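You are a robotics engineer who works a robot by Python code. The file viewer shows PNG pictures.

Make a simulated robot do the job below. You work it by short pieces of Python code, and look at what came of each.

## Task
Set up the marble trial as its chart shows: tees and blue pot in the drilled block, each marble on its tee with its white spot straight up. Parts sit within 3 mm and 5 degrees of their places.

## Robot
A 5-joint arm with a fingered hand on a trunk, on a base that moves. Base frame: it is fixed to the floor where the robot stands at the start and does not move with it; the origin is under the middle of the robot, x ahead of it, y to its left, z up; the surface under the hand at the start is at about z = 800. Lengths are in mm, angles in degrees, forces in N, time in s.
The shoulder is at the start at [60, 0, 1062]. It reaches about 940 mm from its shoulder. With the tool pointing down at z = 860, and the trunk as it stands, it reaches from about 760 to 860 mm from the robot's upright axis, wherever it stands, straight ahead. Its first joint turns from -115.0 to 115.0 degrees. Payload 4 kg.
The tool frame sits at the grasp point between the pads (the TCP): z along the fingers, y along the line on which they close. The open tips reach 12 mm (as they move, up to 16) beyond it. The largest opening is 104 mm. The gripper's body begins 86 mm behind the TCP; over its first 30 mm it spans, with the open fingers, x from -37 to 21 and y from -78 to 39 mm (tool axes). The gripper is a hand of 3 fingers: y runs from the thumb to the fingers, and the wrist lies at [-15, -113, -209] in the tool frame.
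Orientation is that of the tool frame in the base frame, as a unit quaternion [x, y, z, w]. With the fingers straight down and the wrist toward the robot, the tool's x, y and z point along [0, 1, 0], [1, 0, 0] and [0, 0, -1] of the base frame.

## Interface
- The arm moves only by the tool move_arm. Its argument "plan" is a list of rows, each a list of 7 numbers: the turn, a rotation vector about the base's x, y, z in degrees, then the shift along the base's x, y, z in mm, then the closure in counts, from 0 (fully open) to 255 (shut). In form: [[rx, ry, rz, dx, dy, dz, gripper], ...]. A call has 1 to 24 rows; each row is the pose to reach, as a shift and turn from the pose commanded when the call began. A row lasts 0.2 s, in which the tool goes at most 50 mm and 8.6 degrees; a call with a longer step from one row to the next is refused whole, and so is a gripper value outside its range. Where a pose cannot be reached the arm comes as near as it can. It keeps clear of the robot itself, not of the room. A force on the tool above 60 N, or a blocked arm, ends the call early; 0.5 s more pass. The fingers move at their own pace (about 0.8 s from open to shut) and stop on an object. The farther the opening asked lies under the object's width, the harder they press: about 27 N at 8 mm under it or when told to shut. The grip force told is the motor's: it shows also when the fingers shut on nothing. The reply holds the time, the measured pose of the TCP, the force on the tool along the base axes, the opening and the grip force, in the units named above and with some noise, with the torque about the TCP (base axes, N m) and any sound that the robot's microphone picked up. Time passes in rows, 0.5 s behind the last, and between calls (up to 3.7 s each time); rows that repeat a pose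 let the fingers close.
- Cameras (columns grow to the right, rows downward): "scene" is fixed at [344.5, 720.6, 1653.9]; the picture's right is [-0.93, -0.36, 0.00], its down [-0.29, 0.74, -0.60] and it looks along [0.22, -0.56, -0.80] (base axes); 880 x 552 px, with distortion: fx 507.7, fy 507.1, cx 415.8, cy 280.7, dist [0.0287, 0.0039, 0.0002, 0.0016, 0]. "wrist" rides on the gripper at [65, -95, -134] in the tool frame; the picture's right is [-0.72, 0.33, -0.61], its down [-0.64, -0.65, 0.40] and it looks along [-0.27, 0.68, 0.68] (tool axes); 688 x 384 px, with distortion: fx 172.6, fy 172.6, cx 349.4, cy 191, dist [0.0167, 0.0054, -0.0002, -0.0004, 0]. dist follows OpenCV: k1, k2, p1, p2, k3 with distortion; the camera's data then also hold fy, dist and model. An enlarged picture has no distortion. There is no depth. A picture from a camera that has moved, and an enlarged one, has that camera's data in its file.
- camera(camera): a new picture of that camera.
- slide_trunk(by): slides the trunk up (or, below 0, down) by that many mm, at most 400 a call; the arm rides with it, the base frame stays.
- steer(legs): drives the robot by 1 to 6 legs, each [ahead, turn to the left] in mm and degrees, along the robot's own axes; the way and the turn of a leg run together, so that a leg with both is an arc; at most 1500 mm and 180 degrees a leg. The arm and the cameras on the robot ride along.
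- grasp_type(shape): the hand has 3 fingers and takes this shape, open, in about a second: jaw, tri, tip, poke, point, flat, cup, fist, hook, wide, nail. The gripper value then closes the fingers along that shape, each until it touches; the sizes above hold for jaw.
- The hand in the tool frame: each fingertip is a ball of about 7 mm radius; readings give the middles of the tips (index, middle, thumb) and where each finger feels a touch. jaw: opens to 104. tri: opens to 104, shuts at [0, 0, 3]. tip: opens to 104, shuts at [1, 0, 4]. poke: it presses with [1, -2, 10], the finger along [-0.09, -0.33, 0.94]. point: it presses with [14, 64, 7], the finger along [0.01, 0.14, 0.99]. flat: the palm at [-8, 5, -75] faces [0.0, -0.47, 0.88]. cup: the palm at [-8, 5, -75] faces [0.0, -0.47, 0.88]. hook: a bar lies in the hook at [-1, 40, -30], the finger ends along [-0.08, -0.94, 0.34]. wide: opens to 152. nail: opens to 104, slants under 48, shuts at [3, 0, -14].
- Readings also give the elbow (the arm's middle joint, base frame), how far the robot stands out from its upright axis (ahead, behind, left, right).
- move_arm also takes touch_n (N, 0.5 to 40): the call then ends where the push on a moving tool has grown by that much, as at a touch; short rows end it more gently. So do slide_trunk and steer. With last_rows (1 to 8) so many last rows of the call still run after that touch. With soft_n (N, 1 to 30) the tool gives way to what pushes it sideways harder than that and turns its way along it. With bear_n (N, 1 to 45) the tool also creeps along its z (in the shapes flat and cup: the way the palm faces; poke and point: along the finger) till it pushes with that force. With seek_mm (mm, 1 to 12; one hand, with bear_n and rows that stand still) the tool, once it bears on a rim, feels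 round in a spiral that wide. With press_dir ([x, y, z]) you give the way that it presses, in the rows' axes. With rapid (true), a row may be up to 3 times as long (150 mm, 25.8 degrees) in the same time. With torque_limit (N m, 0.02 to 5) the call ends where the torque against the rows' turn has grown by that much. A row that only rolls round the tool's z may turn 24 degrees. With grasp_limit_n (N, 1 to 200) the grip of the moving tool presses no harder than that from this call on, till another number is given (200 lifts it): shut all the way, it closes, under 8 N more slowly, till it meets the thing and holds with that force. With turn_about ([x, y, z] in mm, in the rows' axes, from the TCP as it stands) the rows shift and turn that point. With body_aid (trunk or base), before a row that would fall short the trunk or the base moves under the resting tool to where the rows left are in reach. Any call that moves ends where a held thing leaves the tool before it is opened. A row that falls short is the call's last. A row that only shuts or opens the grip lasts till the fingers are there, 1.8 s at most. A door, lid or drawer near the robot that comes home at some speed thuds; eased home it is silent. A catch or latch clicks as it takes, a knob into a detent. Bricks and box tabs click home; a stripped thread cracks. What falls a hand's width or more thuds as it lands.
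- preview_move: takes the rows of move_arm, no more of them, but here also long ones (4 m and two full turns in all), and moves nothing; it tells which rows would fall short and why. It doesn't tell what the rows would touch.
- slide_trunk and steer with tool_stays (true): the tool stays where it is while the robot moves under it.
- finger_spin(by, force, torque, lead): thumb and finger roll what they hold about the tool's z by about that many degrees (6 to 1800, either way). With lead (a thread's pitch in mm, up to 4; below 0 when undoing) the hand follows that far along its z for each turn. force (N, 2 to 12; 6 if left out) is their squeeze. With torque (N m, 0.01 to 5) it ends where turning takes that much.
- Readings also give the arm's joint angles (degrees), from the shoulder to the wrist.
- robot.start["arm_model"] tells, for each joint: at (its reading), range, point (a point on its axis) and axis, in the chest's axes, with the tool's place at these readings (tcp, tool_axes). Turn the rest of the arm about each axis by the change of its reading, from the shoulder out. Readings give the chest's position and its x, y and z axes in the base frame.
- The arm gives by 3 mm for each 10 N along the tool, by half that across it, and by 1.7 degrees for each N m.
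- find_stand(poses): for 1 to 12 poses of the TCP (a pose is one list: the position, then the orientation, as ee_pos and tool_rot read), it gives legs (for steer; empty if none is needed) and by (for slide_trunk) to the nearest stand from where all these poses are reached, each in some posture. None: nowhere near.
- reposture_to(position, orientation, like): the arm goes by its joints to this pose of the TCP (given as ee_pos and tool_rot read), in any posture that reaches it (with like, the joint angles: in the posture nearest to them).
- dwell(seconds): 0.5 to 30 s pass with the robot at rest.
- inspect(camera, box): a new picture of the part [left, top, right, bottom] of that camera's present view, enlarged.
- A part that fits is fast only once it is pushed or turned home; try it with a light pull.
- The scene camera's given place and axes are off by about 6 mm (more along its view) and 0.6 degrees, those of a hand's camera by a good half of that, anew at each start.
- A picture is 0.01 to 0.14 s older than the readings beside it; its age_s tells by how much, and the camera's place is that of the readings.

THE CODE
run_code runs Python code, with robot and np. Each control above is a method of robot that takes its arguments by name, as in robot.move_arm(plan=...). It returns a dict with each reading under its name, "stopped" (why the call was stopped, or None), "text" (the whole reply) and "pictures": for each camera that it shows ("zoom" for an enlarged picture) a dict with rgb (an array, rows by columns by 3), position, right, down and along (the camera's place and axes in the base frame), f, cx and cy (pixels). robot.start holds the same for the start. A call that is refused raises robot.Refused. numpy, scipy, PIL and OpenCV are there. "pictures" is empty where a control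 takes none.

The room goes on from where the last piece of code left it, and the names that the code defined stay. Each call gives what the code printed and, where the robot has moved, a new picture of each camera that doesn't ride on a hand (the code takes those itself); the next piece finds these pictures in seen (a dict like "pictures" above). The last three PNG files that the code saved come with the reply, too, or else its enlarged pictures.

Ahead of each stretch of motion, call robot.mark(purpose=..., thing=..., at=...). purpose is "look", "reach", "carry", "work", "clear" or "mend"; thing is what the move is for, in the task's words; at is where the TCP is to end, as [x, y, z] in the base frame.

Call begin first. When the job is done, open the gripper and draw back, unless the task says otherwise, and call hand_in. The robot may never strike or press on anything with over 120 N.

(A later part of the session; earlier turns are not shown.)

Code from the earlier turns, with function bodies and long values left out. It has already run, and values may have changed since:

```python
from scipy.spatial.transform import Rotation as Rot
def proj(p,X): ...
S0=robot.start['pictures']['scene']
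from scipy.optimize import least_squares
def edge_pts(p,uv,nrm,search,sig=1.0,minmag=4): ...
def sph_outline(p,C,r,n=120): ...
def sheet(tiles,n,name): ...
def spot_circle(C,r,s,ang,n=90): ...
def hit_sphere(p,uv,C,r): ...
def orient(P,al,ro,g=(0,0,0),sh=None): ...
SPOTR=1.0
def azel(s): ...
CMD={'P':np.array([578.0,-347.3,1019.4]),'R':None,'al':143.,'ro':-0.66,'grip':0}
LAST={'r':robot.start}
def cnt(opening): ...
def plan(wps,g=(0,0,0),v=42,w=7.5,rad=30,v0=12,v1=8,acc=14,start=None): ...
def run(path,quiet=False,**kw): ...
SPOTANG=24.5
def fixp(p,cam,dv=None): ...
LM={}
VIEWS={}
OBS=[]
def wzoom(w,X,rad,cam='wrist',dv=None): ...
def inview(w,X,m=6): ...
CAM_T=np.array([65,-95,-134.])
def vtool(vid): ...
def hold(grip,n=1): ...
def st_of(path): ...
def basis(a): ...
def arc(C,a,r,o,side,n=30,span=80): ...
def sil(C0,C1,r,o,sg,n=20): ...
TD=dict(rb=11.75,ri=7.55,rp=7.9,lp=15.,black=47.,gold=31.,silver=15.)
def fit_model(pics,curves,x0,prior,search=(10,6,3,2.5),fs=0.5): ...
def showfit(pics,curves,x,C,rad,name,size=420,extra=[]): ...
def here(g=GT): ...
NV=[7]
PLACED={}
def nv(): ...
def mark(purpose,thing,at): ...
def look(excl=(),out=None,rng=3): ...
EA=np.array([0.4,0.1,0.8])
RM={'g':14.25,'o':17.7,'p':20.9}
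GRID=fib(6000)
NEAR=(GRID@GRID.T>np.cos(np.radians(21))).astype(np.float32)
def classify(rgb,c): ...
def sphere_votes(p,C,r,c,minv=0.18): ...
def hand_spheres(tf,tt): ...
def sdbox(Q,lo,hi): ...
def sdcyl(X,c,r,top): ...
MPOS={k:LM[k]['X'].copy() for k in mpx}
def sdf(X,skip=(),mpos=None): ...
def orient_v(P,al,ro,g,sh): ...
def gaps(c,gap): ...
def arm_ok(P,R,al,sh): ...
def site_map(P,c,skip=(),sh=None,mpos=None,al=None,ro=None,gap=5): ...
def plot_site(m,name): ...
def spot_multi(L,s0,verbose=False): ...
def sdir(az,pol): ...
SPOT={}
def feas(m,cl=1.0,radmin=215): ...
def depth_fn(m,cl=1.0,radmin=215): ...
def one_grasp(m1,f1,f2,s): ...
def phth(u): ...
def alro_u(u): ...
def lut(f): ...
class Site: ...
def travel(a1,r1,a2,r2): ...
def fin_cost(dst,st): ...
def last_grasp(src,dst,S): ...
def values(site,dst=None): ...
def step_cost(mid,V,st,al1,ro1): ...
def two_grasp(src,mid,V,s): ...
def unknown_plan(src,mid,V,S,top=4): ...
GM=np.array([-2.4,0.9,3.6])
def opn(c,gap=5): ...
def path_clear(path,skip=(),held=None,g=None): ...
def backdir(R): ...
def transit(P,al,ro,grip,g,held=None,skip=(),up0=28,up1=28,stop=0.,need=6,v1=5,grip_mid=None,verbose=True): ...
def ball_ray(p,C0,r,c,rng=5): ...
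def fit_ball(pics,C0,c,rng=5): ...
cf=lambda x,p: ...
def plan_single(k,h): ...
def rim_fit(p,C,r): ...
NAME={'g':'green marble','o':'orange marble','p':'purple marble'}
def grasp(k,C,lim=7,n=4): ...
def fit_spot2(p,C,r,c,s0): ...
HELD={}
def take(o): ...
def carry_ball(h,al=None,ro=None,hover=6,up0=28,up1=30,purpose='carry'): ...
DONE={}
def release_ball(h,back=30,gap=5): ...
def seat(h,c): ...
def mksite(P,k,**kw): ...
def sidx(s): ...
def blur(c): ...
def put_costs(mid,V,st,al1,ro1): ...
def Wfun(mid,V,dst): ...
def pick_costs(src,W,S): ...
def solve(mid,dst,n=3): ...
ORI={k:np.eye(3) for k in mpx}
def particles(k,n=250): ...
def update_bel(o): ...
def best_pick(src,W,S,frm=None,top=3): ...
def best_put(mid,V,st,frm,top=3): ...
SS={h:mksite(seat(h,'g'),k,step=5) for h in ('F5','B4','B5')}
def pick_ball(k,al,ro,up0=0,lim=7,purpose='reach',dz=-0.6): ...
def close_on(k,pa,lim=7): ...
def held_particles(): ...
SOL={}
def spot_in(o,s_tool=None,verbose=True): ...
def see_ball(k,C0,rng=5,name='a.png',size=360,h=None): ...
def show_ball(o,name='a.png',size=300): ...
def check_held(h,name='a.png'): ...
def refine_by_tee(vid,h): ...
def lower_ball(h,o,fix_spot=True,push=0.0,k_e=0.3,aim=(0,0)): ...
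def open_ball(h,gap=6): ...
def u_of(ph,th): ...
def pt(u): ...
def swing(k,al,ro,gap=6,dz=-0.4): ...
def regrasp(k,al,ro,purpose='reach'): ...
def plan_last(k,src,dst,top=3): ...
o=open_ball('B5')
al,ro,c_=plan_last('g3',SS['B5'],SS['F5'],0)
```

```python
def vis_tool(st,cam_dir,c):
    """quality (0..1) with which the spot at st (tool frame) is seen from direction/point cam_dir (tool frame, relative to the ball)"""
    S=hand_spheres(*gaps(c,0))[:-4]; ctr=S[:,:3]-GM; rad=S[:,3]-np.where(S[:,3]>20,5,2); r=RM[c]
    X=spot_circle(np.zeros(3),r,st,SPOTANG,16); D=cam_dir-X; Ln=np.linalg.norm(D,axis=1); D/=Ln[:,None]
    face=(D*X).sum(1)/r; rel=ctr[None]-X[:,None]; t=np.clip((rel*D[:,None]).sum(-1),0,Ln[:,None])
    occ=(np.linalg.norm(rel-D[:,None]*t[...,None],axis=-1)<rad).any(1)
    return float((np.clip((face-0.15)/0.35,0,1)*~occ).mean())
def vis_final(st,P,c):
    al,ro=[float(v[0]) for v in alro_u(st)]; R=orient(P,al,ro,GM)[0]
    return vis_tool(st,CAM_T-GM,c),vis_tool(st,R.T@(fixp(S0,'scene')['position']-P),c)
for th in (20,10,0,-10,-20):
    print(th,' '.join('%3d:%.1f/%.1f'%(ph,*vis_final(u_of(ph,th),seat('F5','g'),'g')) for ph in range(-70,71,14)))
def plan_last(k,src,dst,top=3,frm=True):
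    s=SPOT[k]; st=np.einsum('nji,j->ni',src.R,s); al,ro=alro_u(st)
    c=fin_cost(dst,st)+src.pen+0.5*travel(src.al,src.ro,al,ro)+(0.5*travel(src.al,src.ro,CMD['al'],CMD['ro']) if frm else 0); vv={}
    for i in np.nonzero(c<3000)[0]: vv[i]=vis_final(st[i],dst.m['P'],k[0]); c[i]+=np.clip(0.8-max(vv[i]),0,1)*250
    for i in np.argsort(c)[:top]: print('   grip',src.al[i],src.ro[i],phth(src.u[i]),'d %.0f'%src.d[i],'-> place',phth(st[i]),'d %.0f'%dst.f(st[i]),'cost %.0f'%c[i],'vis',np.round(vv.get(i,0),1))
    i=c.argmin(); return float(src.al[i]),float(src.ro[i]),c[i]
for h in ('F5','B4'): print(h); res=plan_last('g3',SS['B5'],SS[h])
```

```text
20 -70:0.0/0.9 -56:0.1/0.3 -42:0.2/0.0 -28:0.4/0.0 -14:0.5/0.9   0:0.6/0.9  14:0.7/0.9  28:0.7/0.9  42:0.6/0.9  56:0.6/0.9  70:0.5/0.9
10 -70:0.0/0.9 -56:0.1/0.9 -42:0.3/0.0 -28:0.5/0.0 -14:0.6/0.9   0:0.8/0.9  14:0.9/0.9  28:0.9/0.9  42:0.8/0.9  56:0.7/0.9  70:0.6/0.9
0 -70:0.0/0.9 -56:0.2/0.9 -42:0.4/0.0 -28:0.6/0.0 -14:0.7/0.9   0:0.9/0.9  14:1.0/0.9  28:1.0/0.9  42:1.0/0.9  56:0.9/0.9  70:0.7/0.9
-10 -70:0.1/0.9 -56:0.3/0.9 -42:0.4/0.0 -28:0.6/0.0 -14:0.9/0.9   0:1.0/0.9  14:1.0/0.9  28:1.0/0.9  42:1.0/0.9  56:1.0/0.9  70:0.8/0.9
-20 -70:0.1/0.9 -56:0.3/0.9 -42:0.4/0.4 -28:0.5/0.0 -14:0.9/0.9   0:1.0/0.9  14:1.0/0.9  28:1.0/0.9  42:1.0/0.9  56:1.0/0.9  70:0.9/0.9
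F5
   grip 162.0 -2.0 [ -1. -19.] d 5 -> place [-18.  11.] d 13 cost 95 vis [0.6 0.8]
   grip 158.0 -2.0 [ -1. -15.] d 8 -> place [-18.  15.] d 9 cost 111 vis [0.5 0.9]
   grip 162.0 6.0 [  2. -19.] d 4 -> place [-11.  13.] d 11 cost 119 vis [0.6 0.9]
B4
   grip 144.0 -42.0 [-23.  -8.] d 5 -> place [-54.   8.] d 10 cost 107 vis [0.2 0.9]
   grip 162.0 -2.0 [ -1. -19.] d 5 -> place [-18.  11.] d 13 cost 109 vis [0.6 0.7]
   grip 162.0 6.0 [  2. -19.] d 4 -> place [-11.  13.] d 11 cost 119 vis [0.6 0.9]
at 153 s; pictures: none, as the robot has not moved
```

```python
o=regrasp('g3',161.,2.); print(phth(HELD['s']))
```

```text
swing rows 16 back,bend (4, 0) score 1.9 [6, 7, 8, 10, 10, 10, 10, 10, 10, 9, 9, 8, 8, 7, 7, 7] own 4.4
t=157.7 stop=None P=[659.9  45.  902.1] dP=[-1.01 -0.49  0.17] dR=[-0.08 -0.2   0.09] F=[-0.4, 0.4, -0.2] open=23.2 grip=7.5 chest=[-0.6, -0.4, 1061.5]
tips [[6.3, 17.2, 3.9], [-11.4, 18.4, 3.5], [-0.4, -21.1, 3.1]] touch [[4.2, 12.3, 4.3], [-8.5, 13.7, 3.0], [-1.2, -13.9, 3.1]] meanF [-0.16, -0.02, -0.11]
W64 g2(-0.8,0.6 r14.27 q0.8) o1(-0.6,0.2 r17.63 q1.0) tB2(-0.2,-0.2 r7.44 q1.0) tB3(-0.3,-0.1 r7.55 q0.9) tF3(-0.0,-0.0 r7.56 q0.9) tB4(-0.4,0.3 r7.62 q0.9) tF5(-0.2,0.2 r7.80 q0.8)
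ball [660.21  43.04 899.1 ] q [0.35, 0.45] in tool [-2.77 -0.07  3.34] e [0.34 0.31 0.37] eR [-0.04 -0.33 -0.03]
   cam 0 spot az/polar [-25.9  33.9] q 0.60 view 59
   cam 1 spot az/polar [-26.5  34.4] q 0.48 view 74
[-14.  13.]
at 158 s; pictures: scene, a.png
```

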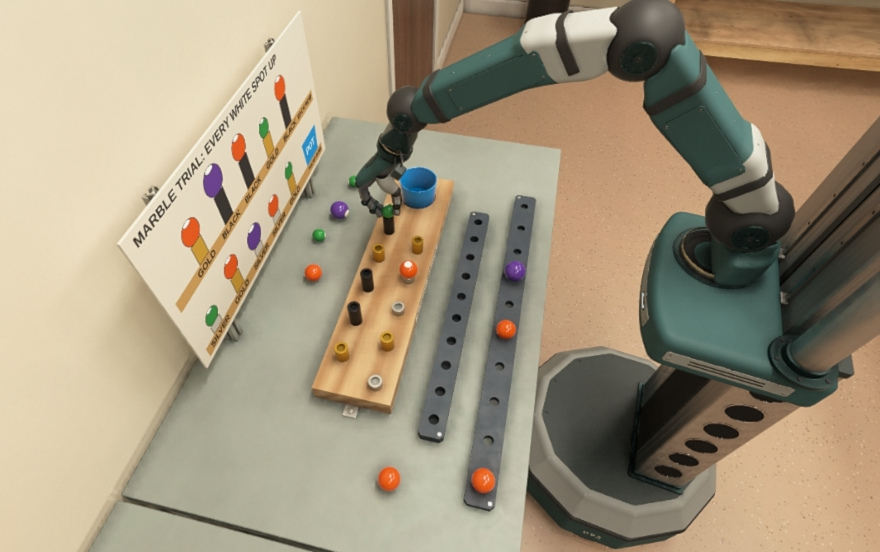

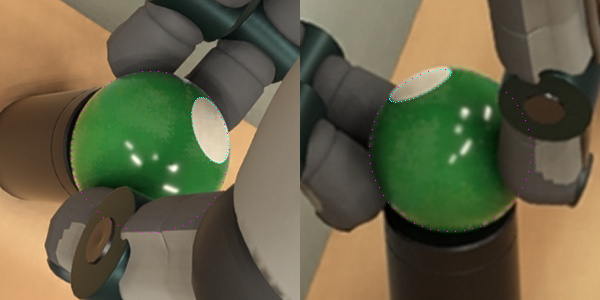

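```python
o=carry_ball('F5',up0=16,up1=26)
if o is not None and 's' in o and azel(o['s'])[1]<4 and np.linalg.norm(o['d'][:2])<3 and 3<o['d'][2]<9: o=lower_ball('F5',o)
```

```text
place at F5 128.34495730068477 -18.07393091368941 [-14.  13.] clear [4.05] jm [18.09]
transit rows 9 extra 0 score 5.1 clear [4, 12, 14, 17, 20, 26, 25, 13, 5]
t=159.9 stop=None P=[583.9  75.4 890.5] dP=[ 0.52 -0.16 -0.5 ] dR=[ 0.14 -0.03  0.  ] F=[-0.1, 0.3, -0.1] open=22.7 grip=6.6 chest=[-0.6, -0.4, 1061.5]
tips [[6.3, 17.2, 3.9], [-11.4, 18.4, 3.5], [-0.4, -21.1, 3.1]] touch [[4.5, 11.4, 3.5], [-8.9, 12.8, 3.5], [-1.2, -14.5, 3.3]]
W65 g2(-1.2,0.0 r14.17 q0.6) o1(-1.0,-0.5 r17.37 q0.8) tB2(-1.5,-2.1 r6.95 q0.8) tB3(-1.7,-1.0 r7.15 q0.9) tF3(-0.5,-1.1 r7.38 q1.0) tB4(-1.2,-0.2 r7.25 q1.0)
ball [585.46  72.29 887.84] q [0.38, 0.59] in tool [-2.96 -0.02  3.54] e [ 0.11 -0.03 -0.53] eR [ 0.07 -0.12 -0.11]
   cam 0 spot az/polar [-114.5    0.2] q 0.60 view 59
   cam 1 spot az/polar [-130.6    0.8] q 0.70 view 43
off seat [ 0.27 -0.21  5.33] spot [-129.4    0.6] predicted [-147.8    0.1]
t=161.0 stop=None P=[583.8  76.7 883. ] dP=[ 0.77  0.96 -1.72] dR=[-0.14 -0.18  0.04] F=[0.2, -0.1, 2.3] open=22.7 grip=7.1 chest=[-0.8, -0.4, 1061.6]
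W66 o1(-1.0,-1.4 r17.37 q0.8) tB2(-0.7,-2.5 r6.94 q0.8) tB3(-1.3,-1.8 r7.13 q0.8) tF3(-0.1,-1.5 r7.39 q1.0) tB4(-1.3,-0.9 r7.22 q0.9)
ball [585.    72.3  882.52] q [0.34, 0.66] in tool [-3.07  0.08  3.01] e [ 0.01 -0.22 -0.14] eR [-0.   -0.24  0.03]
   cam 0 spot az/polar [97.6  1.2] q 0.60 view 58
   cam 1 spot az/polar [105.7   0.9] q 0.79 view 41
off seat [-0.19 -0.2   0.02] spot [103.7   1. ] predicted [149.2   0.1]
at 161 s; pictures: scene, a.png
```

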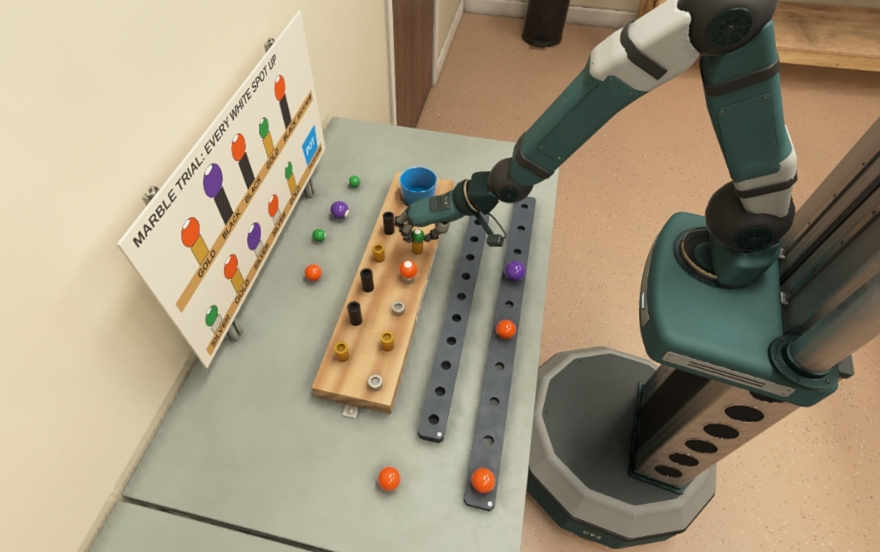

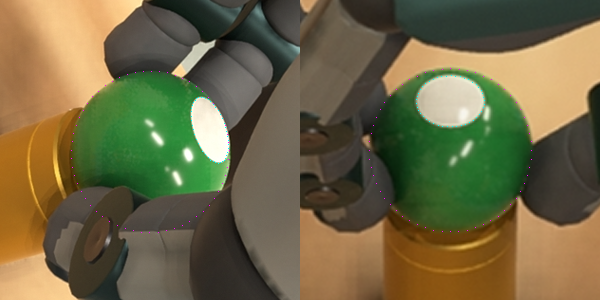

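```python
def release_ball(h,back=30,gap=5):
    k=HELD['k']; c=k[0]; MPOS[k]=seat(h,c); go=cnt(opn(c,gap)); p0=here(GM); tgt=p0+backdir(CMD['R'])*back
    mark('clear',NAME[c],tgt); pa=hold(go,2)
    pa+=plan([(tgt,CMD['al'],CMD['ro'],go)],g=GM,v=16,v0=4,v1=10,acc=6,start=st_of(pa))
    print('clear',np.round(path_clear(pa,[k]),1)); run(pa); LM['t'+h]['gone']=True
    o=see_ball(k,seat(h,c),rng=3,name=None); s=spot_in(o,o['R'][2]); show_ball(o)
    print('RESULT',k,h,'off seat',o['C']-seat(h,c),'spot',None if s is None else azel(s)); DONE[h]=k
    if s is not None: SPOT[k]=s
    return o
def plan_known(k,mids,dsts,sh=None):
    src=mksite(MPOS[k],k,step=5,sh=sh); out=[]; SS.clear(); SOL.clear()
    for h in set(mids)|set(dsts): SS[h]=mksite(seat(h,k[0]),k,step=5)
    for dst in dsts:
        for mid in mids:
            if mid in dsts and mid!=dst: continue
            SOL[mid,dst]=V,W=solve(SS[mid],SS[dst]); print('via',mid,'to',dst); S=particles(k)
            al,ro,c=best_pick(src,W,S,(CMD['al'],CMD['ro']),2)
            if len(S)==1: best_put(SS[mid],V,orient(MPOS[k],al,ro,GM)[0].T@S[0],(al,ro),1)
    return src
o=release_ball('F5')
src=plan_known('g1',['B4','B5'],['B4'])
```

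```text
clear [ 6.1  6.1  8.4 15.9 26.8]
t=163.0 stop=None P=[574.9  76.5 913.3] dP=[-1.15  0.59 -0.6 ] dR=[-0.   -0.15  0.03] F=[0.4, 0.5, -0.4] open=35.0 grip=0.0 chest=[-0.7, -0.4, 1061.5]
W67 o1(1.1,0.6 r17.49 q0.8) tB2(0.6,1.1 r7.28 q1.0) tB1(0.6,1.5 r7.27 q0.9) tF2(0.2,1.3 r7.43 q1.0) tB3(0.4,0.7 r7.32 q1.0) tF3(0.1,0.9 r7.49 q1.0) tB4(0.2,0.4 r7.39 q1.0) tB5(-0.1,-0.0 r7.15 q0.8)
ball [585.15  72.25 882.5 ] q [0.49, 0.76] in tool [ 1.17  0.53 32.96] e [-0.64  0.13 -0.11] eR [ 0.01 -0.23 -0.06]
   cam 0 spot az/polar [75.6  1.9] q 0.67 view 53
   cam 1 spot az/polar [77.7  0.9] q 0.74 view 41
RESULT g3 F5 off seat [-0.04 -0.25 -0.01] spot [76.6  1.2]
via B4 to B4
   pick 144.0 18.0 [10. -2.] cost 404 d 9
   pick 140.0 14.0 [9. 2.] cost 409 d 10
   put 108.0 46.0 [47. 20.] cost 392 d 8 spot then [36.1 38.4]
via B5 to B4
   pick 148.0 14.0 [ 7. -6.] cost 401 d 6
   pick 144.0 14.0 [ 8. -2.] cost 407 d 10
   put 108.0 46.0 [47. 20.] cost 385 d 8 spot then [23.3 33.9]
at 163 s; pictures: scene, a.png
```

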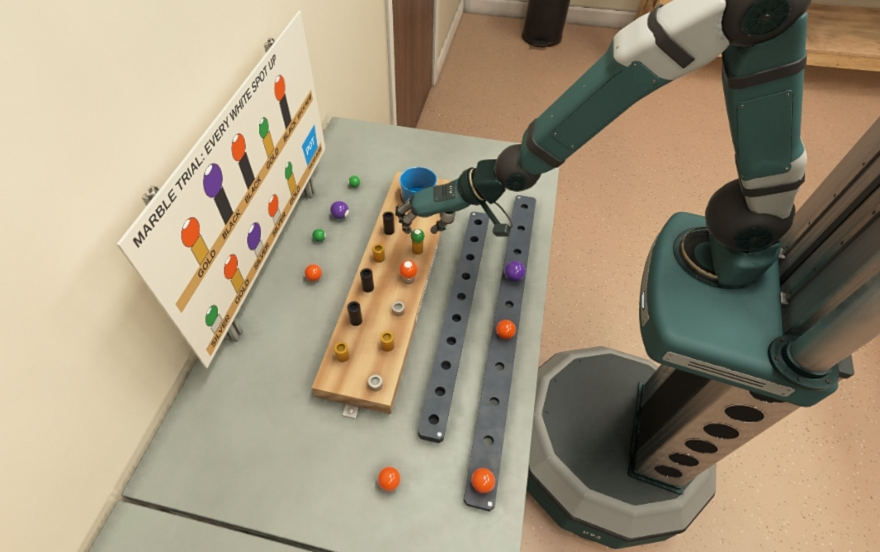

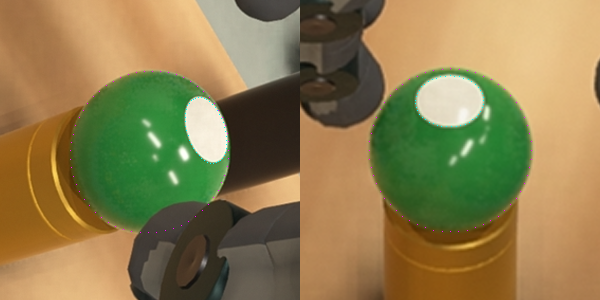

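```python
o=pick_ball('g1',144.,16.)
if o is not None:
    for mid in ('B4','B5'): res=best_put(SS[mid],SOL[mid,'B4'][0],held_particles(),(CMD['al'],CMD['ro']))
```

```text
site clear [4.66]
transit rows 12 extra 12 score 4.8 clear [11, 11, 22, 23, 31, 30, 41, 52, 36, 28, 11, 4]
own [50.9, 26.5, 11.8, 4.6, 3.7]
t=167.3 stop=None P=[808.9 -93.5 819.2] dP=[-0.74 -0.49  1.34] dR=[ 0.07 -0.19  0.03] F=[-0.2, -0.1, 0.8] open=22.9 grip=5.8 chest=[-0.6, -0.5, 1061.5]
tips [[6.1, 16.1, 4.7], [-10.3, 18.1, 4.3], [-0.3, -21.0, 3.5]] touch [[3.8, 12.6, 3.6], [-9.4, 12.3, 3.9], [-1.3, -14.9, 3.5]] meanF [0.31, -0.11, 0.03]
W68 g2(0.5,0.4 r14.51 q0.9) p1(0.3,-0.3 r21.05 q1.0)
ball [809.36 -95.21 813.61] q [0.41, 0.44] in tool [-2.72  0.73  6.43] e [-0.16 -0.48  2.56] eR [-0.12 -0.31 -0.2 ]
   cam 0 spot az/polar [37.1 78.9] q 0.38 view 83
   cam 1 spot az/polar [37.5 78.6] q 0.47 view 77
   put 108.0 46.0 [47. 20.] cost 381 d 8 spot then [37.2 36.2]
   put 112.0 46.0 [44. 17.] cost 385 d 12 spot then [34.8 39.7]
   put 112.0 50.0 [47. 15.] cost 389 d 13 spot then [29.  38.2]
   put 108.0 50.0 [50. 18.] cost 380 d 9 spot then [23.6 34.5]
   put 104.0 54.0 [56. 18.] cost 383 d 11 spot then [18.9 29.4]
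   put 98.0 50.0 [57. 25.] cost 389 d 5 spot then [31.5 25.5]
at 167 s; pictures: scene, a.png
```

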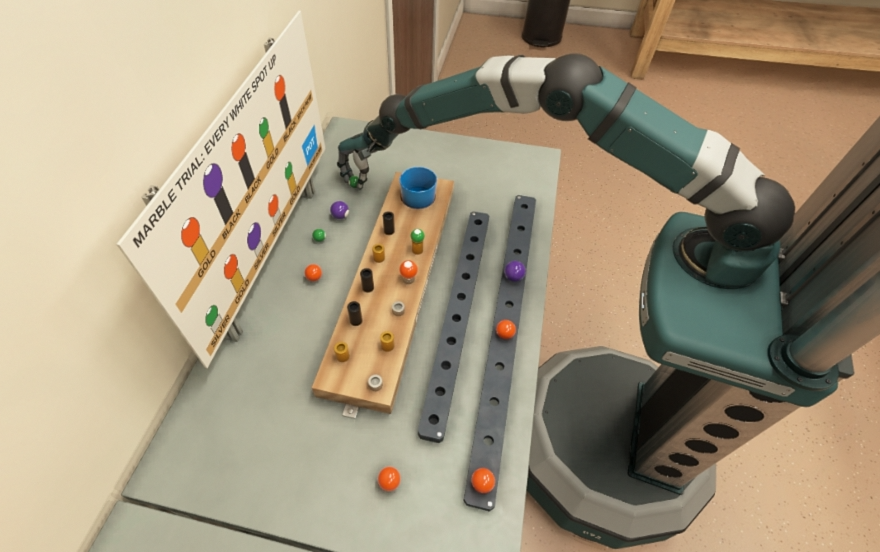

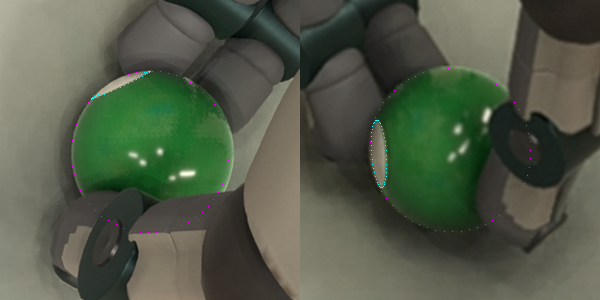

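```python
HELD['g']=0.5*(HELD['g']+GM)
def put_mid(h,al,ro,**kw):
    o=carry_ball(h,al,ro,**kw)
    if o is None or np.linalg.norm(o['d'][:2])>3.5 or not 2.5<o['d'][2]<10: print('CHECK'); return o
    o=lower_ball(h,o,fix_spot=False)
    if np.linalg.norm(o['d'][:2])>1.6 or abs(o['d'][2])>1.6: print('CHECK'); return o
    return open_ball(h)
o=put_mid('B4',110.,47.)
al,ro,c_=plan_last('g1',SS['B4'],SS['B4'])
```

```text
place at B4 110.0 47.0 [46. 18.] clear [4.2] jm [23.03]
transit rows 12 extra 12 score 4.3 clear [3, 19, 39, 51, 66, 52, 28, 23, 26, 26, 12, 5]
t=170.2 stop=None P=[648.9 120.4 891.4] dP=[ 0.61  0.71 -1.87] dR=[-0.06 -0.21  0.03] F=[0.9, -0.1, 0.2] open=23.2 grip=7.1 chest=[-0.6, -0.4, 1061.5]
tips [[7.0, 17.8, 4.1], [-10.3, 18.1, 4.3], [0.1, -19.9, 2.7]] touch [[3.9, 13.7, 4.1], [-9.3, 13.6, 3.7], [-0.8, -14.8, 2.7]]
W69 o1(0.8,1.7 r17.67 q0.9) tB2(0.4,2.5 r7.44 q1.0) tB3(0.6,1.9 r7.48 q1.0)
ball [650.38 119.94 887.8 ] q [0.56, 0.33] in tool [-2.17 -0.12  4.49] e [ 0.08 -0.61 -0.98] eR [-0.09 -0.04 -0.11]
   cam 0 spot az/polar [33.1 40.2] q 0.38 view 86
   cam 1 spot az/polar [32.7 40.3] q 0.63 view 52
off seat [-0.91 -0.17  5.34] spot [32.7 40.3] predicted [34.4 37.5]
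t=171.2 stop=None P=[649.  118.5 887.7] dP=[-0.11 -1.15  0.82] dR=[-0.06 -0.21  0.04] F=[0.5, -0.8, 1.3] open=23.2 grip=7.3 chest=[-0.8, -0.5, 1061.6]
W70 o1(0.4,-0.8 r17.58 q0.9) tB2(0.1,-0.7 r7.35 q0.9) tB3(0.1,-0.6 r7.41 q1.0)
ball [651.71 120.31 882.65] q [0.51, 0.44] in tool [-2.2   0.48  4.92] e [-0.14 -0.1   0.37] eR [-0.08 -0.13 -0.12]
   cam 0 spot az/polar [33.6 39.4] q 0.37 view 85
   cam 1 spot az/polar [33.8 38.4] q 0.62 view 51
off seat [0.42 0.2  0.19] spot [33.8 38.4] predicted [32.8 40.2]
t=172.2 stop=None P=[649.4 120.  886.7] dP=[ 0.29  0.35 -0.18] dR=[-0.12 -0.12  0.05] F=[-0.3, 0.6, -0.6] open=37.4 grip=0.1 chest=[-0.6, -0.4, 1061.5]
W71 o1(0.5,-0.8 r17.60 q0.9) tB2(0.2,-0.7 r7.36 q1.0) tB3(0.3,-0.5 r7.41 q1.0)
ball [651.81 120.1  882.69] q [0.51, 0.51] in tool [-1.91  1.07  4.3 ] e [-0.23  0.09 -0.37] eR [-0.1  -0.05 -0.1 ]
   cam 0 spot az/polar [32.9 39.3] q 0.36 view 85
   cam 1 spot az/polar [32.8 39.2] q 0.62 view 52
open g1 B4 off seat [ 0.51 -0.    0.23] spot [32.8 39.2] predicted [32.8 40.2]
   grip 154.0 34.0 [ 15. -15.] d 4 -> place [45. 11.] d 15 cost 65 vis [0.8 0.9]
   grip 154.0 30.0 [ 13. -14.] d 4 -> place [42. 13.] d 15 cost 65 vis [0.8 0.9]
   grip 154.0 26.0 [ 11. -13.] d 6 -> place [39. 15.] d 13 cost 66 vis [0.8 0.9]
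at 172 s; pictures: scene, a.png, b.png
```

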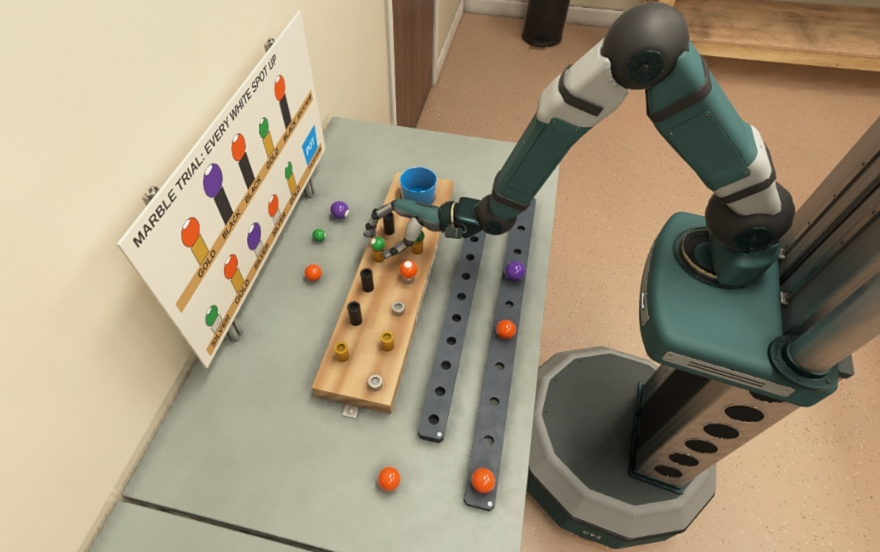

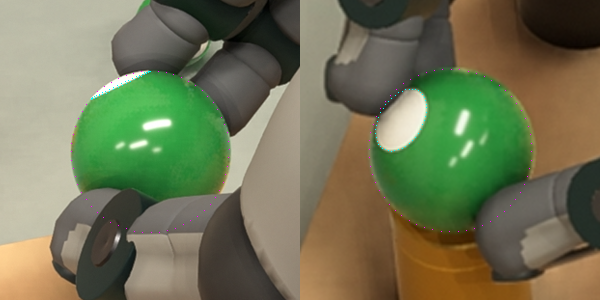

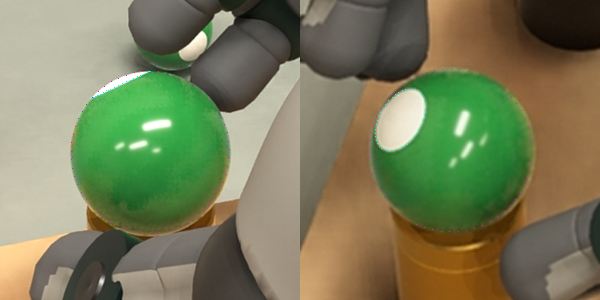

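```python
SEATOFF={}
def seat(h,c): T=LM['t'+h]['X']; return T+[0,0,np.sqrt(RM[c]**2-7.5**2)+0.7]+SEATOFF.get(h,0)
def turn_ball(h,al=None,ro=None,hover=5,purpose='work'):
    k=HELD['k']; c=k[0]; g=HELD['g']
    if al is None: al,ro=[float(a[0]) for a in alro_u(HELD['s'])]
    S=seat(h,c); m=site_map(S,c,skip=[k],al=al,ro=ro); print('turn at',h,al,ro,phth(m['u'][0]),'clear',m['cl'],'jm',m['jm'])
    if m['cl'][0]<0.5 or m['jm'][0]<2: print('NOT FREE'); return None
    c0=here(g); a=pt(CMD['R'][2]); b=pt(m['u'][0]); best=None
    for up,bend in ((8,0),(8,8),(15,0),(15,10),(25,0),(25,12),(40,0)):
        wp=[(c0+[0,0,5],CMD['al'],CMD['ro'],255)]
        for t in np.linspace(0,1,9)[1:]:
            q=a+(b-a)*t+[0,bend*np.sin(np.pi*t)]; A_,R_=[float(v[0]) for v in alro_u(u_of(*q))]
            wp.append((c0+(S-c0)*t+[0,0,hover+(up-hover)*min(1,1.6*np.sin(np.pi*t))],A_,R_,255))
        pa=plan(wp,g=g,rad=20,v0=5,v1=4,acc=11); cl=path_clear(pa,[k],c,g); n=len(pa)
        req=np.minimum(np.minimum(np.arange(n),np.arange(n)[::-1])*1.5,4); sc=(cl-req)[1:].min()
        if best is None or sc>best[0]: best=(sc,pa,cl,up,bend)
        if sc>=0: break
    print('turn rows',len(best[1]),best[3:],'score %.1f'%best[0],np.round(best[2]).astype(int).tolist())
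    if best[0]<-1: print('NO TURN'); return None
    mark(purpose,NAME[c],S); r=run(best[1])
    return None if r['stopped'] else check_held(h)
def finish(h,o):
    if o is None or 's' not in o or azel(o['s'])[1]>6 or np.linalg.norm(o['d'][:2])>3 or not 2.5<o['d'][2]<9: print('CHECK hover'); return o
    o=lower_ball(h,o)
    if 's' not in o or azel(o['s'])[1]>2.2 or np.linalg.norm(o['d'][:2])>0.6 or abs(o['d'][2])>0.9: print('CHECK seat'); return o
    return release_ball(h)
SEATOFF['B4']=0.7*o['C']-0.7*seat('B4','g'); MPOS['g1']=seat('B4','g')
o=regrasp('g1',154.,28.)
o=finish('B4',turn_ball('B4'))
```

```text
swing rows 9 back,bend (4, 0) score 1.9 [8, 10, 12, 13, 12, 11, 9, 8, 7] own 4.4
t=175.6 stop=None P=[651.1 122.5 886. ] dP=[-0.79  0.87 -0.34] dR=[ 0.03 -0.33  0.07] F=[0.1, 0.4, 0.0] open=20.5 grip=7.1 chest=[-0.6, -0.4, 1061.5]
tips [[6.1, 15.1, 3.9], [-12.0, 16.8, 4.0], [0.4, -21.1, 3.6]] touch [[3.2, 10.6, 4.5], [-9.5, 11.7, 4.2], [-1.0, -15.4, 3.0]] meanF [0.44, -0.14, 0.14]
W72 g2(-0.9,0.7 r14.32 q0.9) o1(-0.9,0.4 r17.64 q1.0) tB2(-0.8,0.0 r7.50 q0.9) tB3(-0.9,0.2 r7.63 q0.9) tF3(-0.8,0.1 r7.64 q0.8)
ball [649.62 120.41 883.34] q [0.47, 0.49] in tool [-3.42 -0.97  2.83] e [0.08 1.02 0.18] eR [-0.04 -0.34  0.02]
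   cam 0 spot az/polar [34.6 37.2] q 0.80 view 45
   cam 1 spot az/polar [34.1 37.3] q 0.73 view 50
turn at B4 118.13252328715407 45.16052854272828 [40. 12.] clear [5.67] jm [25.28]
turn rows 9 (8, 0) score 2.6 [2, 5, 6, 7, 7, 7, 6, 4, 4]
t=177.8 stop=None P=[650.8 121.3 892. ] dP=[-1.25  0.49 -0.08] dR=[-0.07 -0.15 -0.01] F=[-0.8, -0.1, -0.1] open=19.5 grip=6.9 chest=[-0.5, -0.4, 1061.5]
W73 o1(-0.1,-0.4 r17.57 q1.0) tB2(-0.4,-0.8 r7.39 q1.0) tB3(-0.3,-0.4 r7.43 q1.0)
ball [650.72 119.67 886.43] q [0.51, 0.37] in tool [-3.79 -1.52  2.87] e [-0.4 -0.4 -0.8] eR [-0.12 -0.07 -0.09]
   cam 0 spot az/polar [21.2  1.4] q 1.00 view 46
   cam 1 spot az/polar [35.7  1.5] q 0.87 view 41
off seat [-0.93 -0.43  3.82] spot [27.5  1.4] predicted [122.4   0.1]
t=178.6 stop=None P=[652.9 121.3 887.6] dP=[0.26 0.26 0.36] dR=[-0.08 -0.2   0.09] F=[-0.5, 0.6, 2.6] open=19.5 grip=7.2 chest=[-0.9, -0.4, 1061.6]
W74 o1(-0.2,0.7 r17.60 q1.0) tB2(-0.7,0.6 r7.41 q1.0) tB3(-0.6,0.8 r7.43 q1.0)
ball [651.83 120.37 882.95] q [0.54, 0.43] in tool [-3.74 -1.2   2.98] e [-0.34  0.06  0.56] eR [-0.03 -0.21 -0.13]
   cam 0 spot az/polar [175.    0.5] q 0.99 view 46
   cam 1 spot az/polar [-47.1   0.8] q 0.84 view 42
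off seat [0.17 0.27 0.33] spot [-113.4    0.2] predicted [-148.1    0.2]
clear [ 6.5  6.5  9.  16.8 27.7]
t=180.9 stop=None P=[643.2 116.7 914.1] dP=[ 0.02 -0.47 -1.34] dR=[-0.04 -0.29  0.05] F=[0.2, 1.1, -0.9] open=34.2 grip=0.0 chest=[-0.6, -0.4, 1061.5]
W75 o1(1.2,0.6 r17.58 q1.0) tB2(1.0,0.2 r7.42 q1.0) tB1(1.0,0.1 r7.42 q1.0) tB3(1.0,0.3 r7.44 q1.0)
ball [651.27 120.62 882.91] q [0.47, 0.69] in tool [-15.65  -2.3   28.75] e [ 0.25 -0.38 -0.9 ] eR [-0.06 -0.19 -0.01]
   cam 0 spot az/polar [166.9   1.1] q 0.91 view 41
   cam 1 spot az/polar [-141.5    1.2] q 0.82 view 42
RESULT g1 B4 off seat [-0.38  0.52  0.29] spot [-170.9    1.1]
at 181 s; pictures: scene, a.png
```

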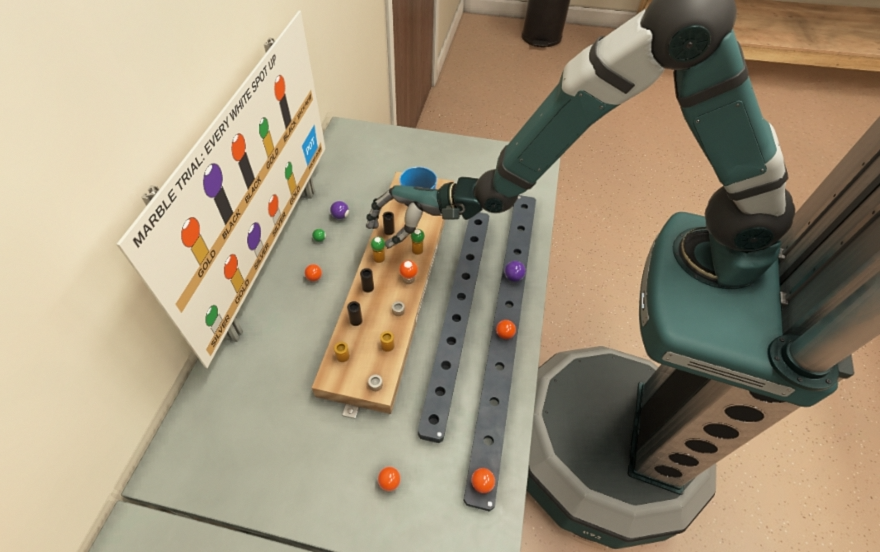

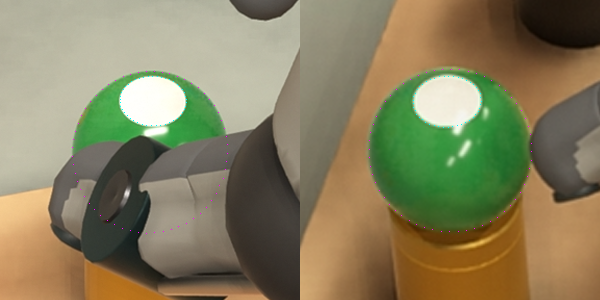

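```python
src=plan_known('p1',['F3','B3','B5'],['F3'])
```

```text
via F3 to F3
   pick 136.0 34.0 [23.  2.] cost 423 d 13
   pick 140.0 38.0 [23. -3.] cost 425 d 14
   put 148.0 -14.0 [-7. -6.] cost 415 d 12 spot then [-122.7   77.3]
via B3 to F3
   pick 128.0 26.0 [21. 11.] cost 426 d 9
   pick 136.0 46.0 [30. -3.] cost 426 d 9
   put 158.0 -22.0 [ -8. -16.] cost 414 d 20 spot then [-129.2   61.6]
via B5 to F3
   pick 128.0 26.0 [21. 11.] cost 424 d 9
   pick 128.0 34.0 [26.  9.] cost 426 d 6
   put 154.0 -22.0 [-10. -12.] cost 415 d 24 spot then [-144.9   65. ]
at 181 s; pictures: none, as the robot has not moved
```

```python
o=pick_ball('p1',138.,36.,dz=-1.4)
if o is not None:
    al,ro,c_=best_put(SS['F3'],SOL['F3','F3'][0],held_particles(),(CMD['al'],CMD['ro']))
    SPOT['tmp']=orient(seat('F3','p'),al,ro,GM)[0]@HELD['s']; sv=SPOT['p1']; SPOT['p1']=SPOT.pop('tmp'); plan_last('p1',SS['F3'],SS['F3'],frm=False); SPOT['p1']=sv
```

```text
site clear [9.58]
transit rows 9 extra 25 score 6.9 clear [13, 14, 28, 45, 55, 42, 34, 16, 8]
own [58.5, 27.8, 10.9, 4.2, 3.7]
t=184.6 stop=None P=[798.2  11.1 824.9] dP=[1.03 0.54 1.02] dR=[ 0.29 -0.23 -0.16] F=[0.2, -0.2, -0.4] open=35.4 grip=6.7 chest=[-0.6, -0.4, 1061.5]
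tips [[6.3, 24.5, 3.8], [-11.2, 24.6, 3.5], [0.6, -27.0, 3.4]] touch [[5.0, 18.4, 3.5], [-10.1, 19.8, 2.8], [-1.5, -21.2, 2.9]] meanF [0.21, -0.33, -0.01]
W76 g2(-1.8,-0.2 r14.38 q1.0) o1(-1.5,-0.1 r17.72 q0.8)
ball [797.43   8.18 820.02] q [0.33, 0.46] in tool [-3.31  1.28  2.95] e [ 0.14 -0.15  0.18] eR [ 0.18 -0.13 -0.38]
   cam 1 spot az/polar [153.8  95.7] q 0.26 view 57
   put 148.0 -6.0 [-3. -5.] cost 412 d 13 spot then [-126.7   80.5]
   put 144.0 -10.0 [-6. -1.] cost 414 d 17 spot then [-123.7   82.8]
   put 148.0 -10.0 [-5. -5.] cost 415 d 13 spot then [-123.3   79.4]
   grip 128.0 58.0 [42. -2.] d 8 -> place [-39. -14.] d 13 cost 83 vis [0.3 0.9]
   grip 96.0 58.0 [65. 21.] d 3 -> place [-13.  -6.] d 13 cost 85 vis [0.8 0.4]
   grip 96.0 54.0 [62. 24.] d 4 -> place [-15.  -7.] d 13 cost 88 vis [0.8 0.1]
at 185 s; pictures: scene, a.png
```

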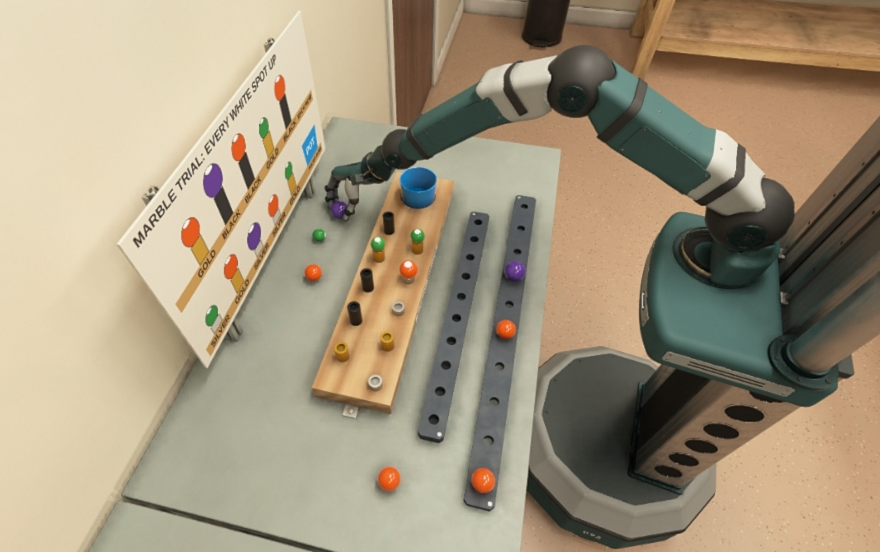

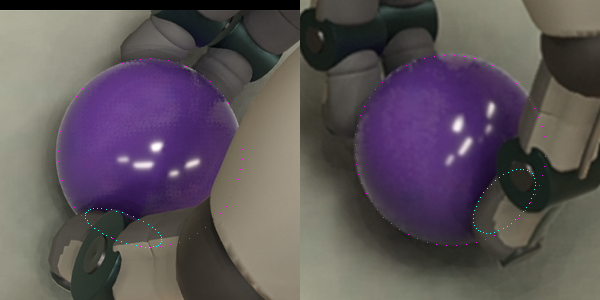

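```python
OCC={}
def occluded(X,o):
    if not OCC: return np.zeros(len(X),bool)
    ctr,rad=OCC['c'],OCC['r']; D=o-X; Ln=np.linalg.norm(D,axis=1); D=D/Ln[:,None]; rel=ctr[None]-X[:,None]; t=np.clip((rel*D[:,None]).sum(-1),0,Ln[:,None])
    return (np.linalg.norm(rel-D[:,None]*t[...,None],axis=-1)<rad).any(1)
def set_occ(o):
    ft=LAST['r']['fingertips']; S=hand_spheres((ft[0][1]+ft[1][1])/2,-ft[2][1]); S=S[:28]   # fingers and thumb only
    OCC.update(c=o['P']+S[:,:3]@o['R'].T,r=np.where(S[:,3]>9.5,S[:,3]-2,S[:,3]+0.6))
def fit_spot2(p,C,r,c,s0):
    s=np.array(s0,float)/np.linalg.norm(s0); o=p['position']; rgb=np.asarray(p['rgb']); H,W=rgb.shape[:2]; sc=p['f']*r/((C-o)@p['along'])/80
    def at(U): return rgb[np.clip(np.round(U[:,1]).astype(int),0,H-1),np.clip(np.round(U[:,0]).astype(int),0,W-1)]
    for se in (14*sc,8*sc,4,2.5):
        X=spot_circle(C,r*SPOTR,s,SPOTANG); V=o-X; V/=np.linalg.norm(V,axis=1)[:,None]; vis=((((X-C)/r)*V).sum(1)>0.15)&~occluded(X,o)
        uv=proj(p,X); out=proj(p,spot_circle(C,r*SPOTR,s,SPOTANG+1))-uv; tg=np.roll(uv,-1,0)-np.roll(uv,1,0); n=np.c_[tg[:,1],-tg[:,0]]; n/=np.linalg.norm(n,axis=1)[:,None]
        n*=np.sign((n*out).sum(1))[:,None]
        E,ok=edge_pts(p,uv,n,max(se,2.5),minmag=8); ins=at(E-2.5*n).astype(float); ous=at(E+3*n).astype(float)
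        ok&=vis&classify(ous,c)[0]&~classify(ins,c)[0]&(ins.sum(1)>ous.sum(1)*1.35)&(ins.max(1)>85)
        if ok.sum()<8: return s,SPOTANG,0.
        N,hit=hit_sphere(p,E[ok],C,r*SPOTR); N=N[hit]
        if len(N)<8: return s,SPOTANG,0.
        e1,e2,_=basis(s+[1e-3,0,0]); sv=lambda x:(s+x[0]*e1+x[1]*e2)/np.linalg.norm(s+x[0]*e1+x[1]*e2)
        f=lambda x:np.degrees(np.arccos(np.clip(N@sv(x),-1,1)))-SPOTANG
        so=least_squares(f,[0,0],loss='cauchy',f_scale=0.7); res=f(so.x); s=sv(so.x)
    return s,SPOTANG,float((abs(res)<1.2).sum()/90)
_spot_in=spot_in
def spot_in(o,s_tool=None,verbose=True): set_occ(o); return _spot_in(o,s_tool,verbose)
print(spot_in(dict(o),HELD['s']))
def last_cost(s,src,dst,c,frm):
    st=np.einsum('nji,j->ni',src.R,s); al,ro=alro_u(st)
    cc=fin_cost(dst,st)+src.pen+0.5*travel(src.al,src.ro,al,ro)+0.5*travel(src.al,src.ro,*frm); best=(1e9,None,None)
    for i in np.argsort(cc)[:25]:
        if cc[i]>min(best[0],3000): break
        v=vis_final(st[i],dst.m['P'],c); t=cc[i]+np.clip(0.8-max(v),0,1)*250+np.clip(0.5-v[0],0,1)*60
        if t<best[0]: best=(t,i,st[i])
    return best
def best_put2(mid,dst,V,st,frm,c,top=3):
    c0=put_costs(mid,V,st,[frm[0]],[frm[1]])[0]; out=[]
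    for j in np.argsort(c0)[:60]:
        t,i,sf=last_cost(mid.R[j]@st,mid,dst,c,(mid.al[j],mid.ro[j]))
        if i is not None: out.append((t+mid.pen[j]+0.5*travel(mid.al[j],mid.ro[j],*frm),j,i,sf))
    out.sort(key=lambda e:e[0])
    for t,j,i,sf in out[:top]: print('   put',mid.al[j],mid.ro[j],phth(mid.u[j]),'d %.0f'%mid.d[j],'spot',azel(mid.R[j]@st),'grip',phth(mid.u[i]),'d %.0f'%mid.d[i],'final',phth(sf),'d %.0f'%dst.f(sf),'cost %.0f'%t)
    return (float(mid.al[out[0][1]]),float(mid.ro[out[0][1]]),out[0][0]) if out else None
for mid in ('F3','B3'): print(mid); res=best_put2(SS[mid],SS['F3'],SOL[mid,'F3'][0],HELD['s'],(CMD['al'],CMD['ro']),'p')
```

```text
None
F3
   put 154.0 -6.0 [ -3. -11.] d 8 spot [-126.    75.4] grip [60. 22.] d 7 final [-12.  -5.] d 14 cost 128
   put 158.0 -6.0 [ -2. -15.] d 5 spot [-125.4   71.9] grip [56. 18.] d 10 final [-13.  -6.] d 14 cost 129
   put 148.0 -22.0 [-12.  -7.] d 12 spot [-113.4   75.5] grip [30. 16.] d 27 final [-41. -12.] d 15 cost 133
B3
   put 162.0 -6.0 [ -2. -19.] d 16 spot [-130.    68.5] grip [59. 15.] d 13 final [-8. -4.] d 14 cost 113
   put 158.0 -6.0 [ -2. -15.] d 20 spot [-130.8   71.9] grip [67.  7.] d 11 final [-5. -4.] d 14 cost 115
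   put 162.0 -10.0 [ -3. -19.] d 16 spot [-126.4   67.8] grip [59. 15.] d 13 final [-8. -1.] d 17 cost 115
at 185 s; pictures: none, as the robot has not moved
```

```python
o=put_mid('B3',160.,-6.)
al,ro,c_=plan_last('p1',SS['B3'],SS['F3'])
```

```text
place at B3 160.0 -6.0 [ -2. -17.] clear [10.86] jm [56.68]
transit rows 13 extra 0 score 4.4 clear [4, 19, 33, 40, 39, 24, 11, 10, 16, 22, 22, 13, 5]
t=187.7 stop=None P=[639.  201.3 915.2] dP=[-1.09  0.83  0.22] dR=[-0.14  0.18  0.12] F=[0.1, 0.3, 0.3] open=35.4 grip=6.7 chest=[-0.6, -0.2, 1061.5]
tips [[7.4, 23.6, 3.7], [-11.2, 24.6, 3.5], [0.6, -27.0, 3.4]] touch [[4.6, 19.1, 3.8], [-10.1, 20.4, 2.8], [-1.2, -21.1, 1.8]]
W77 tB2(0.6,0.2 r7.61 q0.9) tB1(0.8,0.2 r7.54 q1.0) tF1(0.8,0.3 r7.58 q0.9) tF2(0.8,0.1 r7.68 q0.8) tF3(0.6,0.9 r7.43 q0.8) tB5(0.6,0.3 r7.41 q1.0)
ball [640.86 198.29 914.01] q [0.28, 0.67] in tool [-2.96  0.4   2.48] e [-0.14  0.75  1.41] eR [-0.06  0.11  0.06]
   cam 1 spot az/polar [-128.8   71.8] q 0.23 view 89
off seat [-0.93  0.81  8.1 ] spot None predicted [-130.3   70.1]
t=188.6 stop=None P=[641.7 199.9 906.5] dP=[ 0.84  0.04 -0.73] dR=[-0.14  0.18  0.2 ] F=[0.2, 0.0, 0.9] open=33.8 grip=7.1 chest=[-0.5, -0.3, 1061.5]
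W78 tB2(-0.3,-0.2 r7.62 q1.0) tB1(-0.3,-0.0 r7.54 q1.0) tF1(-0.5,0.1 r7.58 q0.9) tF2(-0.3,-0.3 r7.68 q0.9) tF3(-0.5,0.3 r7.49 q0.8) tB5(-0.1,-0.2 r7.39 q1.0)
ball [642.38 197.71 905.18] q [0.28, 0.59] in tool [-2.58  0.31  2.87] e [0.95 0.52 0.69] eR [-0.04  0.01  0.08]
   cam 1 spot az/polar [-130.2   72.6] q 0.21 view 88
off seat [ 0.6   0.22 -0.73] spot None predicted [-130.4   70.2]
t=189.8 stop=None P=[641.6 199.9 906.6] dP=[ 0.74  0.04 -0.63] dR=[-0.06  0.1   0.09] F=[0.0, 0.2, -0.5] open=49.4 grip=0.1 chest=[-0.6, -0.4, 1061.5]
W79 tB2(-0.4,-0.2 r7.61 q0.9) tB1(-0.3,-0.0 r7.54 q1.0) tF1(-0.5,0.0 r7.58 q0.9) tF2(-0.3,-0.3 r7.68 q0.9) tF3(-0.5,0.4 r7.48 q0.8) tB5(-0.1,-0.2 r7.39 q1.0)
ball [642.02 197.01 905.06] q [0.28, 0.68] in tool [-3.13 -0.08  3.19] e [0.8  0.52 0.75] eR [-0.04 -0.    0.08]
   cam 1 spot az/polar [-131.1   72.1] q 0.30 view 88
open p1 B3 off seat [ 0.24 -0.47 -0.85] spot [-131.1   72.1] predicted [-130.4   70.2]
   grip 104.0 58.0 [59. 15.] d 13 -> place [-11.  -6.] d 13 cost 96 vis [0.8 0.6]
   grip 104.0 54.0 [56. 18.] d 12 -> place [-13.  -7.] d 13 cost 96 vis [0.8 0.4]
   grip 98.0 66.0 [69. 14.] d 7 -> place [-2. -3.] d 15 cost 99 vis [0.9 1. ]
at 190 s; pictures: scene, a.png, b.png
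```

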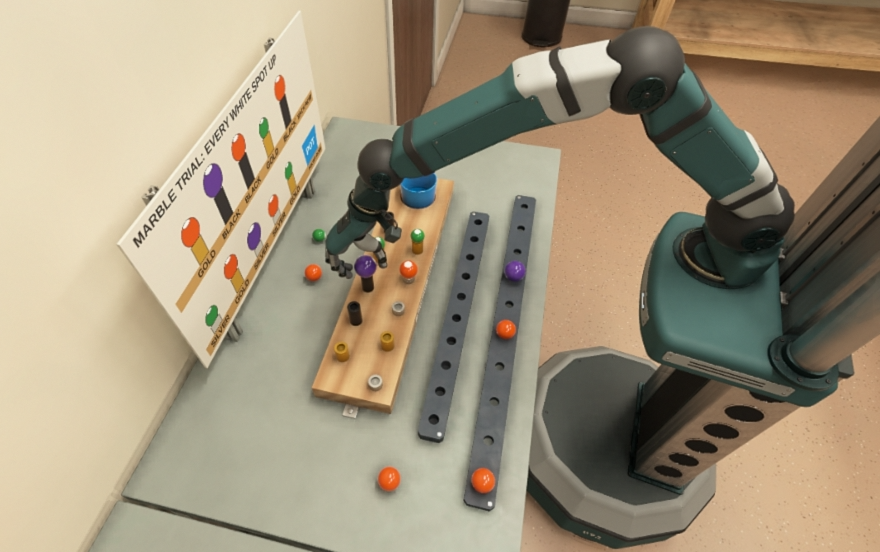

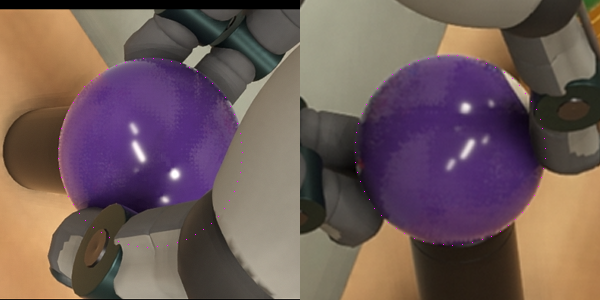

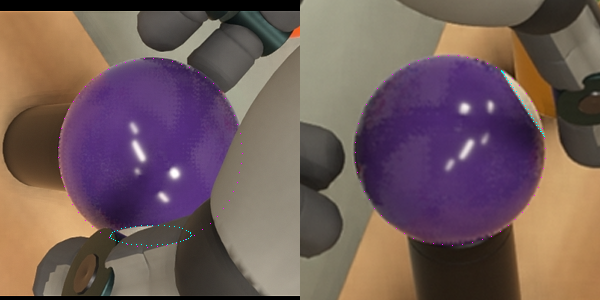

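```python
print(site_map(MPOS['p1'],'p',skip=['p1'],al=[101,104],ro=[62,58])['cl'])
MPOS['p1']=MPOS['p1']+[0.1,-0.2,-0.3]
o=regrasp('p1',102.,61.); print(phth(HELD['s']))
def free_radius(o):
    C=o['C']; c=o['k'][0]; set_occ(o)
    def cf(x,p): return [sph_outline(p,x[:3],x[3],120)]
    return fit_model(o['pics'],cf,np.r_[C,RM[c]],np.array([2,2,2,.5]),search=(4,3,2.5))
print(free_radius(o))
```

```text
[13.96 13.64]
swing rows 16 back,bend (4, 0) score 1.8 [14, 15, 16, 16, 17, 18, 19, 19, 20, 20, 21, 21, 20, 19, 17, 17] own 4.3
t=194.9 stop=None P=[637.5 197.2 908.6] dP=[-1.55  0.74 -0.06] dR=[-0.28 -0.25  0.04] F=[-0.1, 0.9, -0.7] open=35.7 grip=6.4 chest=[-0.6, -0.4, 1061.5]
tips [[5.8, 25.3, 3.8], [-10.8, 26.1, 3.8], [0.0, -25.2, 3.3]] touch [[4.8, 20.6, 4.6], [-9.0, 21.1, 3.5], [-0.2, -20.0, 3.2]] meanF [-0.27, 0.0, 0.11]
W80 tB2(-0.6,-0.6 r7.39 q1.0) tB1(-0.5,-0.6 r7.39 q1.0) tF3(-0.6,-0.4 r7.51 q0.9)
ball [641.58 196.83 905.97] q [0.53, 0.59] in tool [-1.33  1.22  2.52] e [ 0.18 -0.09 -0.73] eR [-0.15 -0.14 -0.04]
   cam 0 spot az/polar [-129.5   72.6] q 0.63 view 43
[-9. -3.]
(array([641.56, 196.86, 906.1 ,  20.82]), 0.6583333333333333)
at 195 s; pictures: scene, a.png
```

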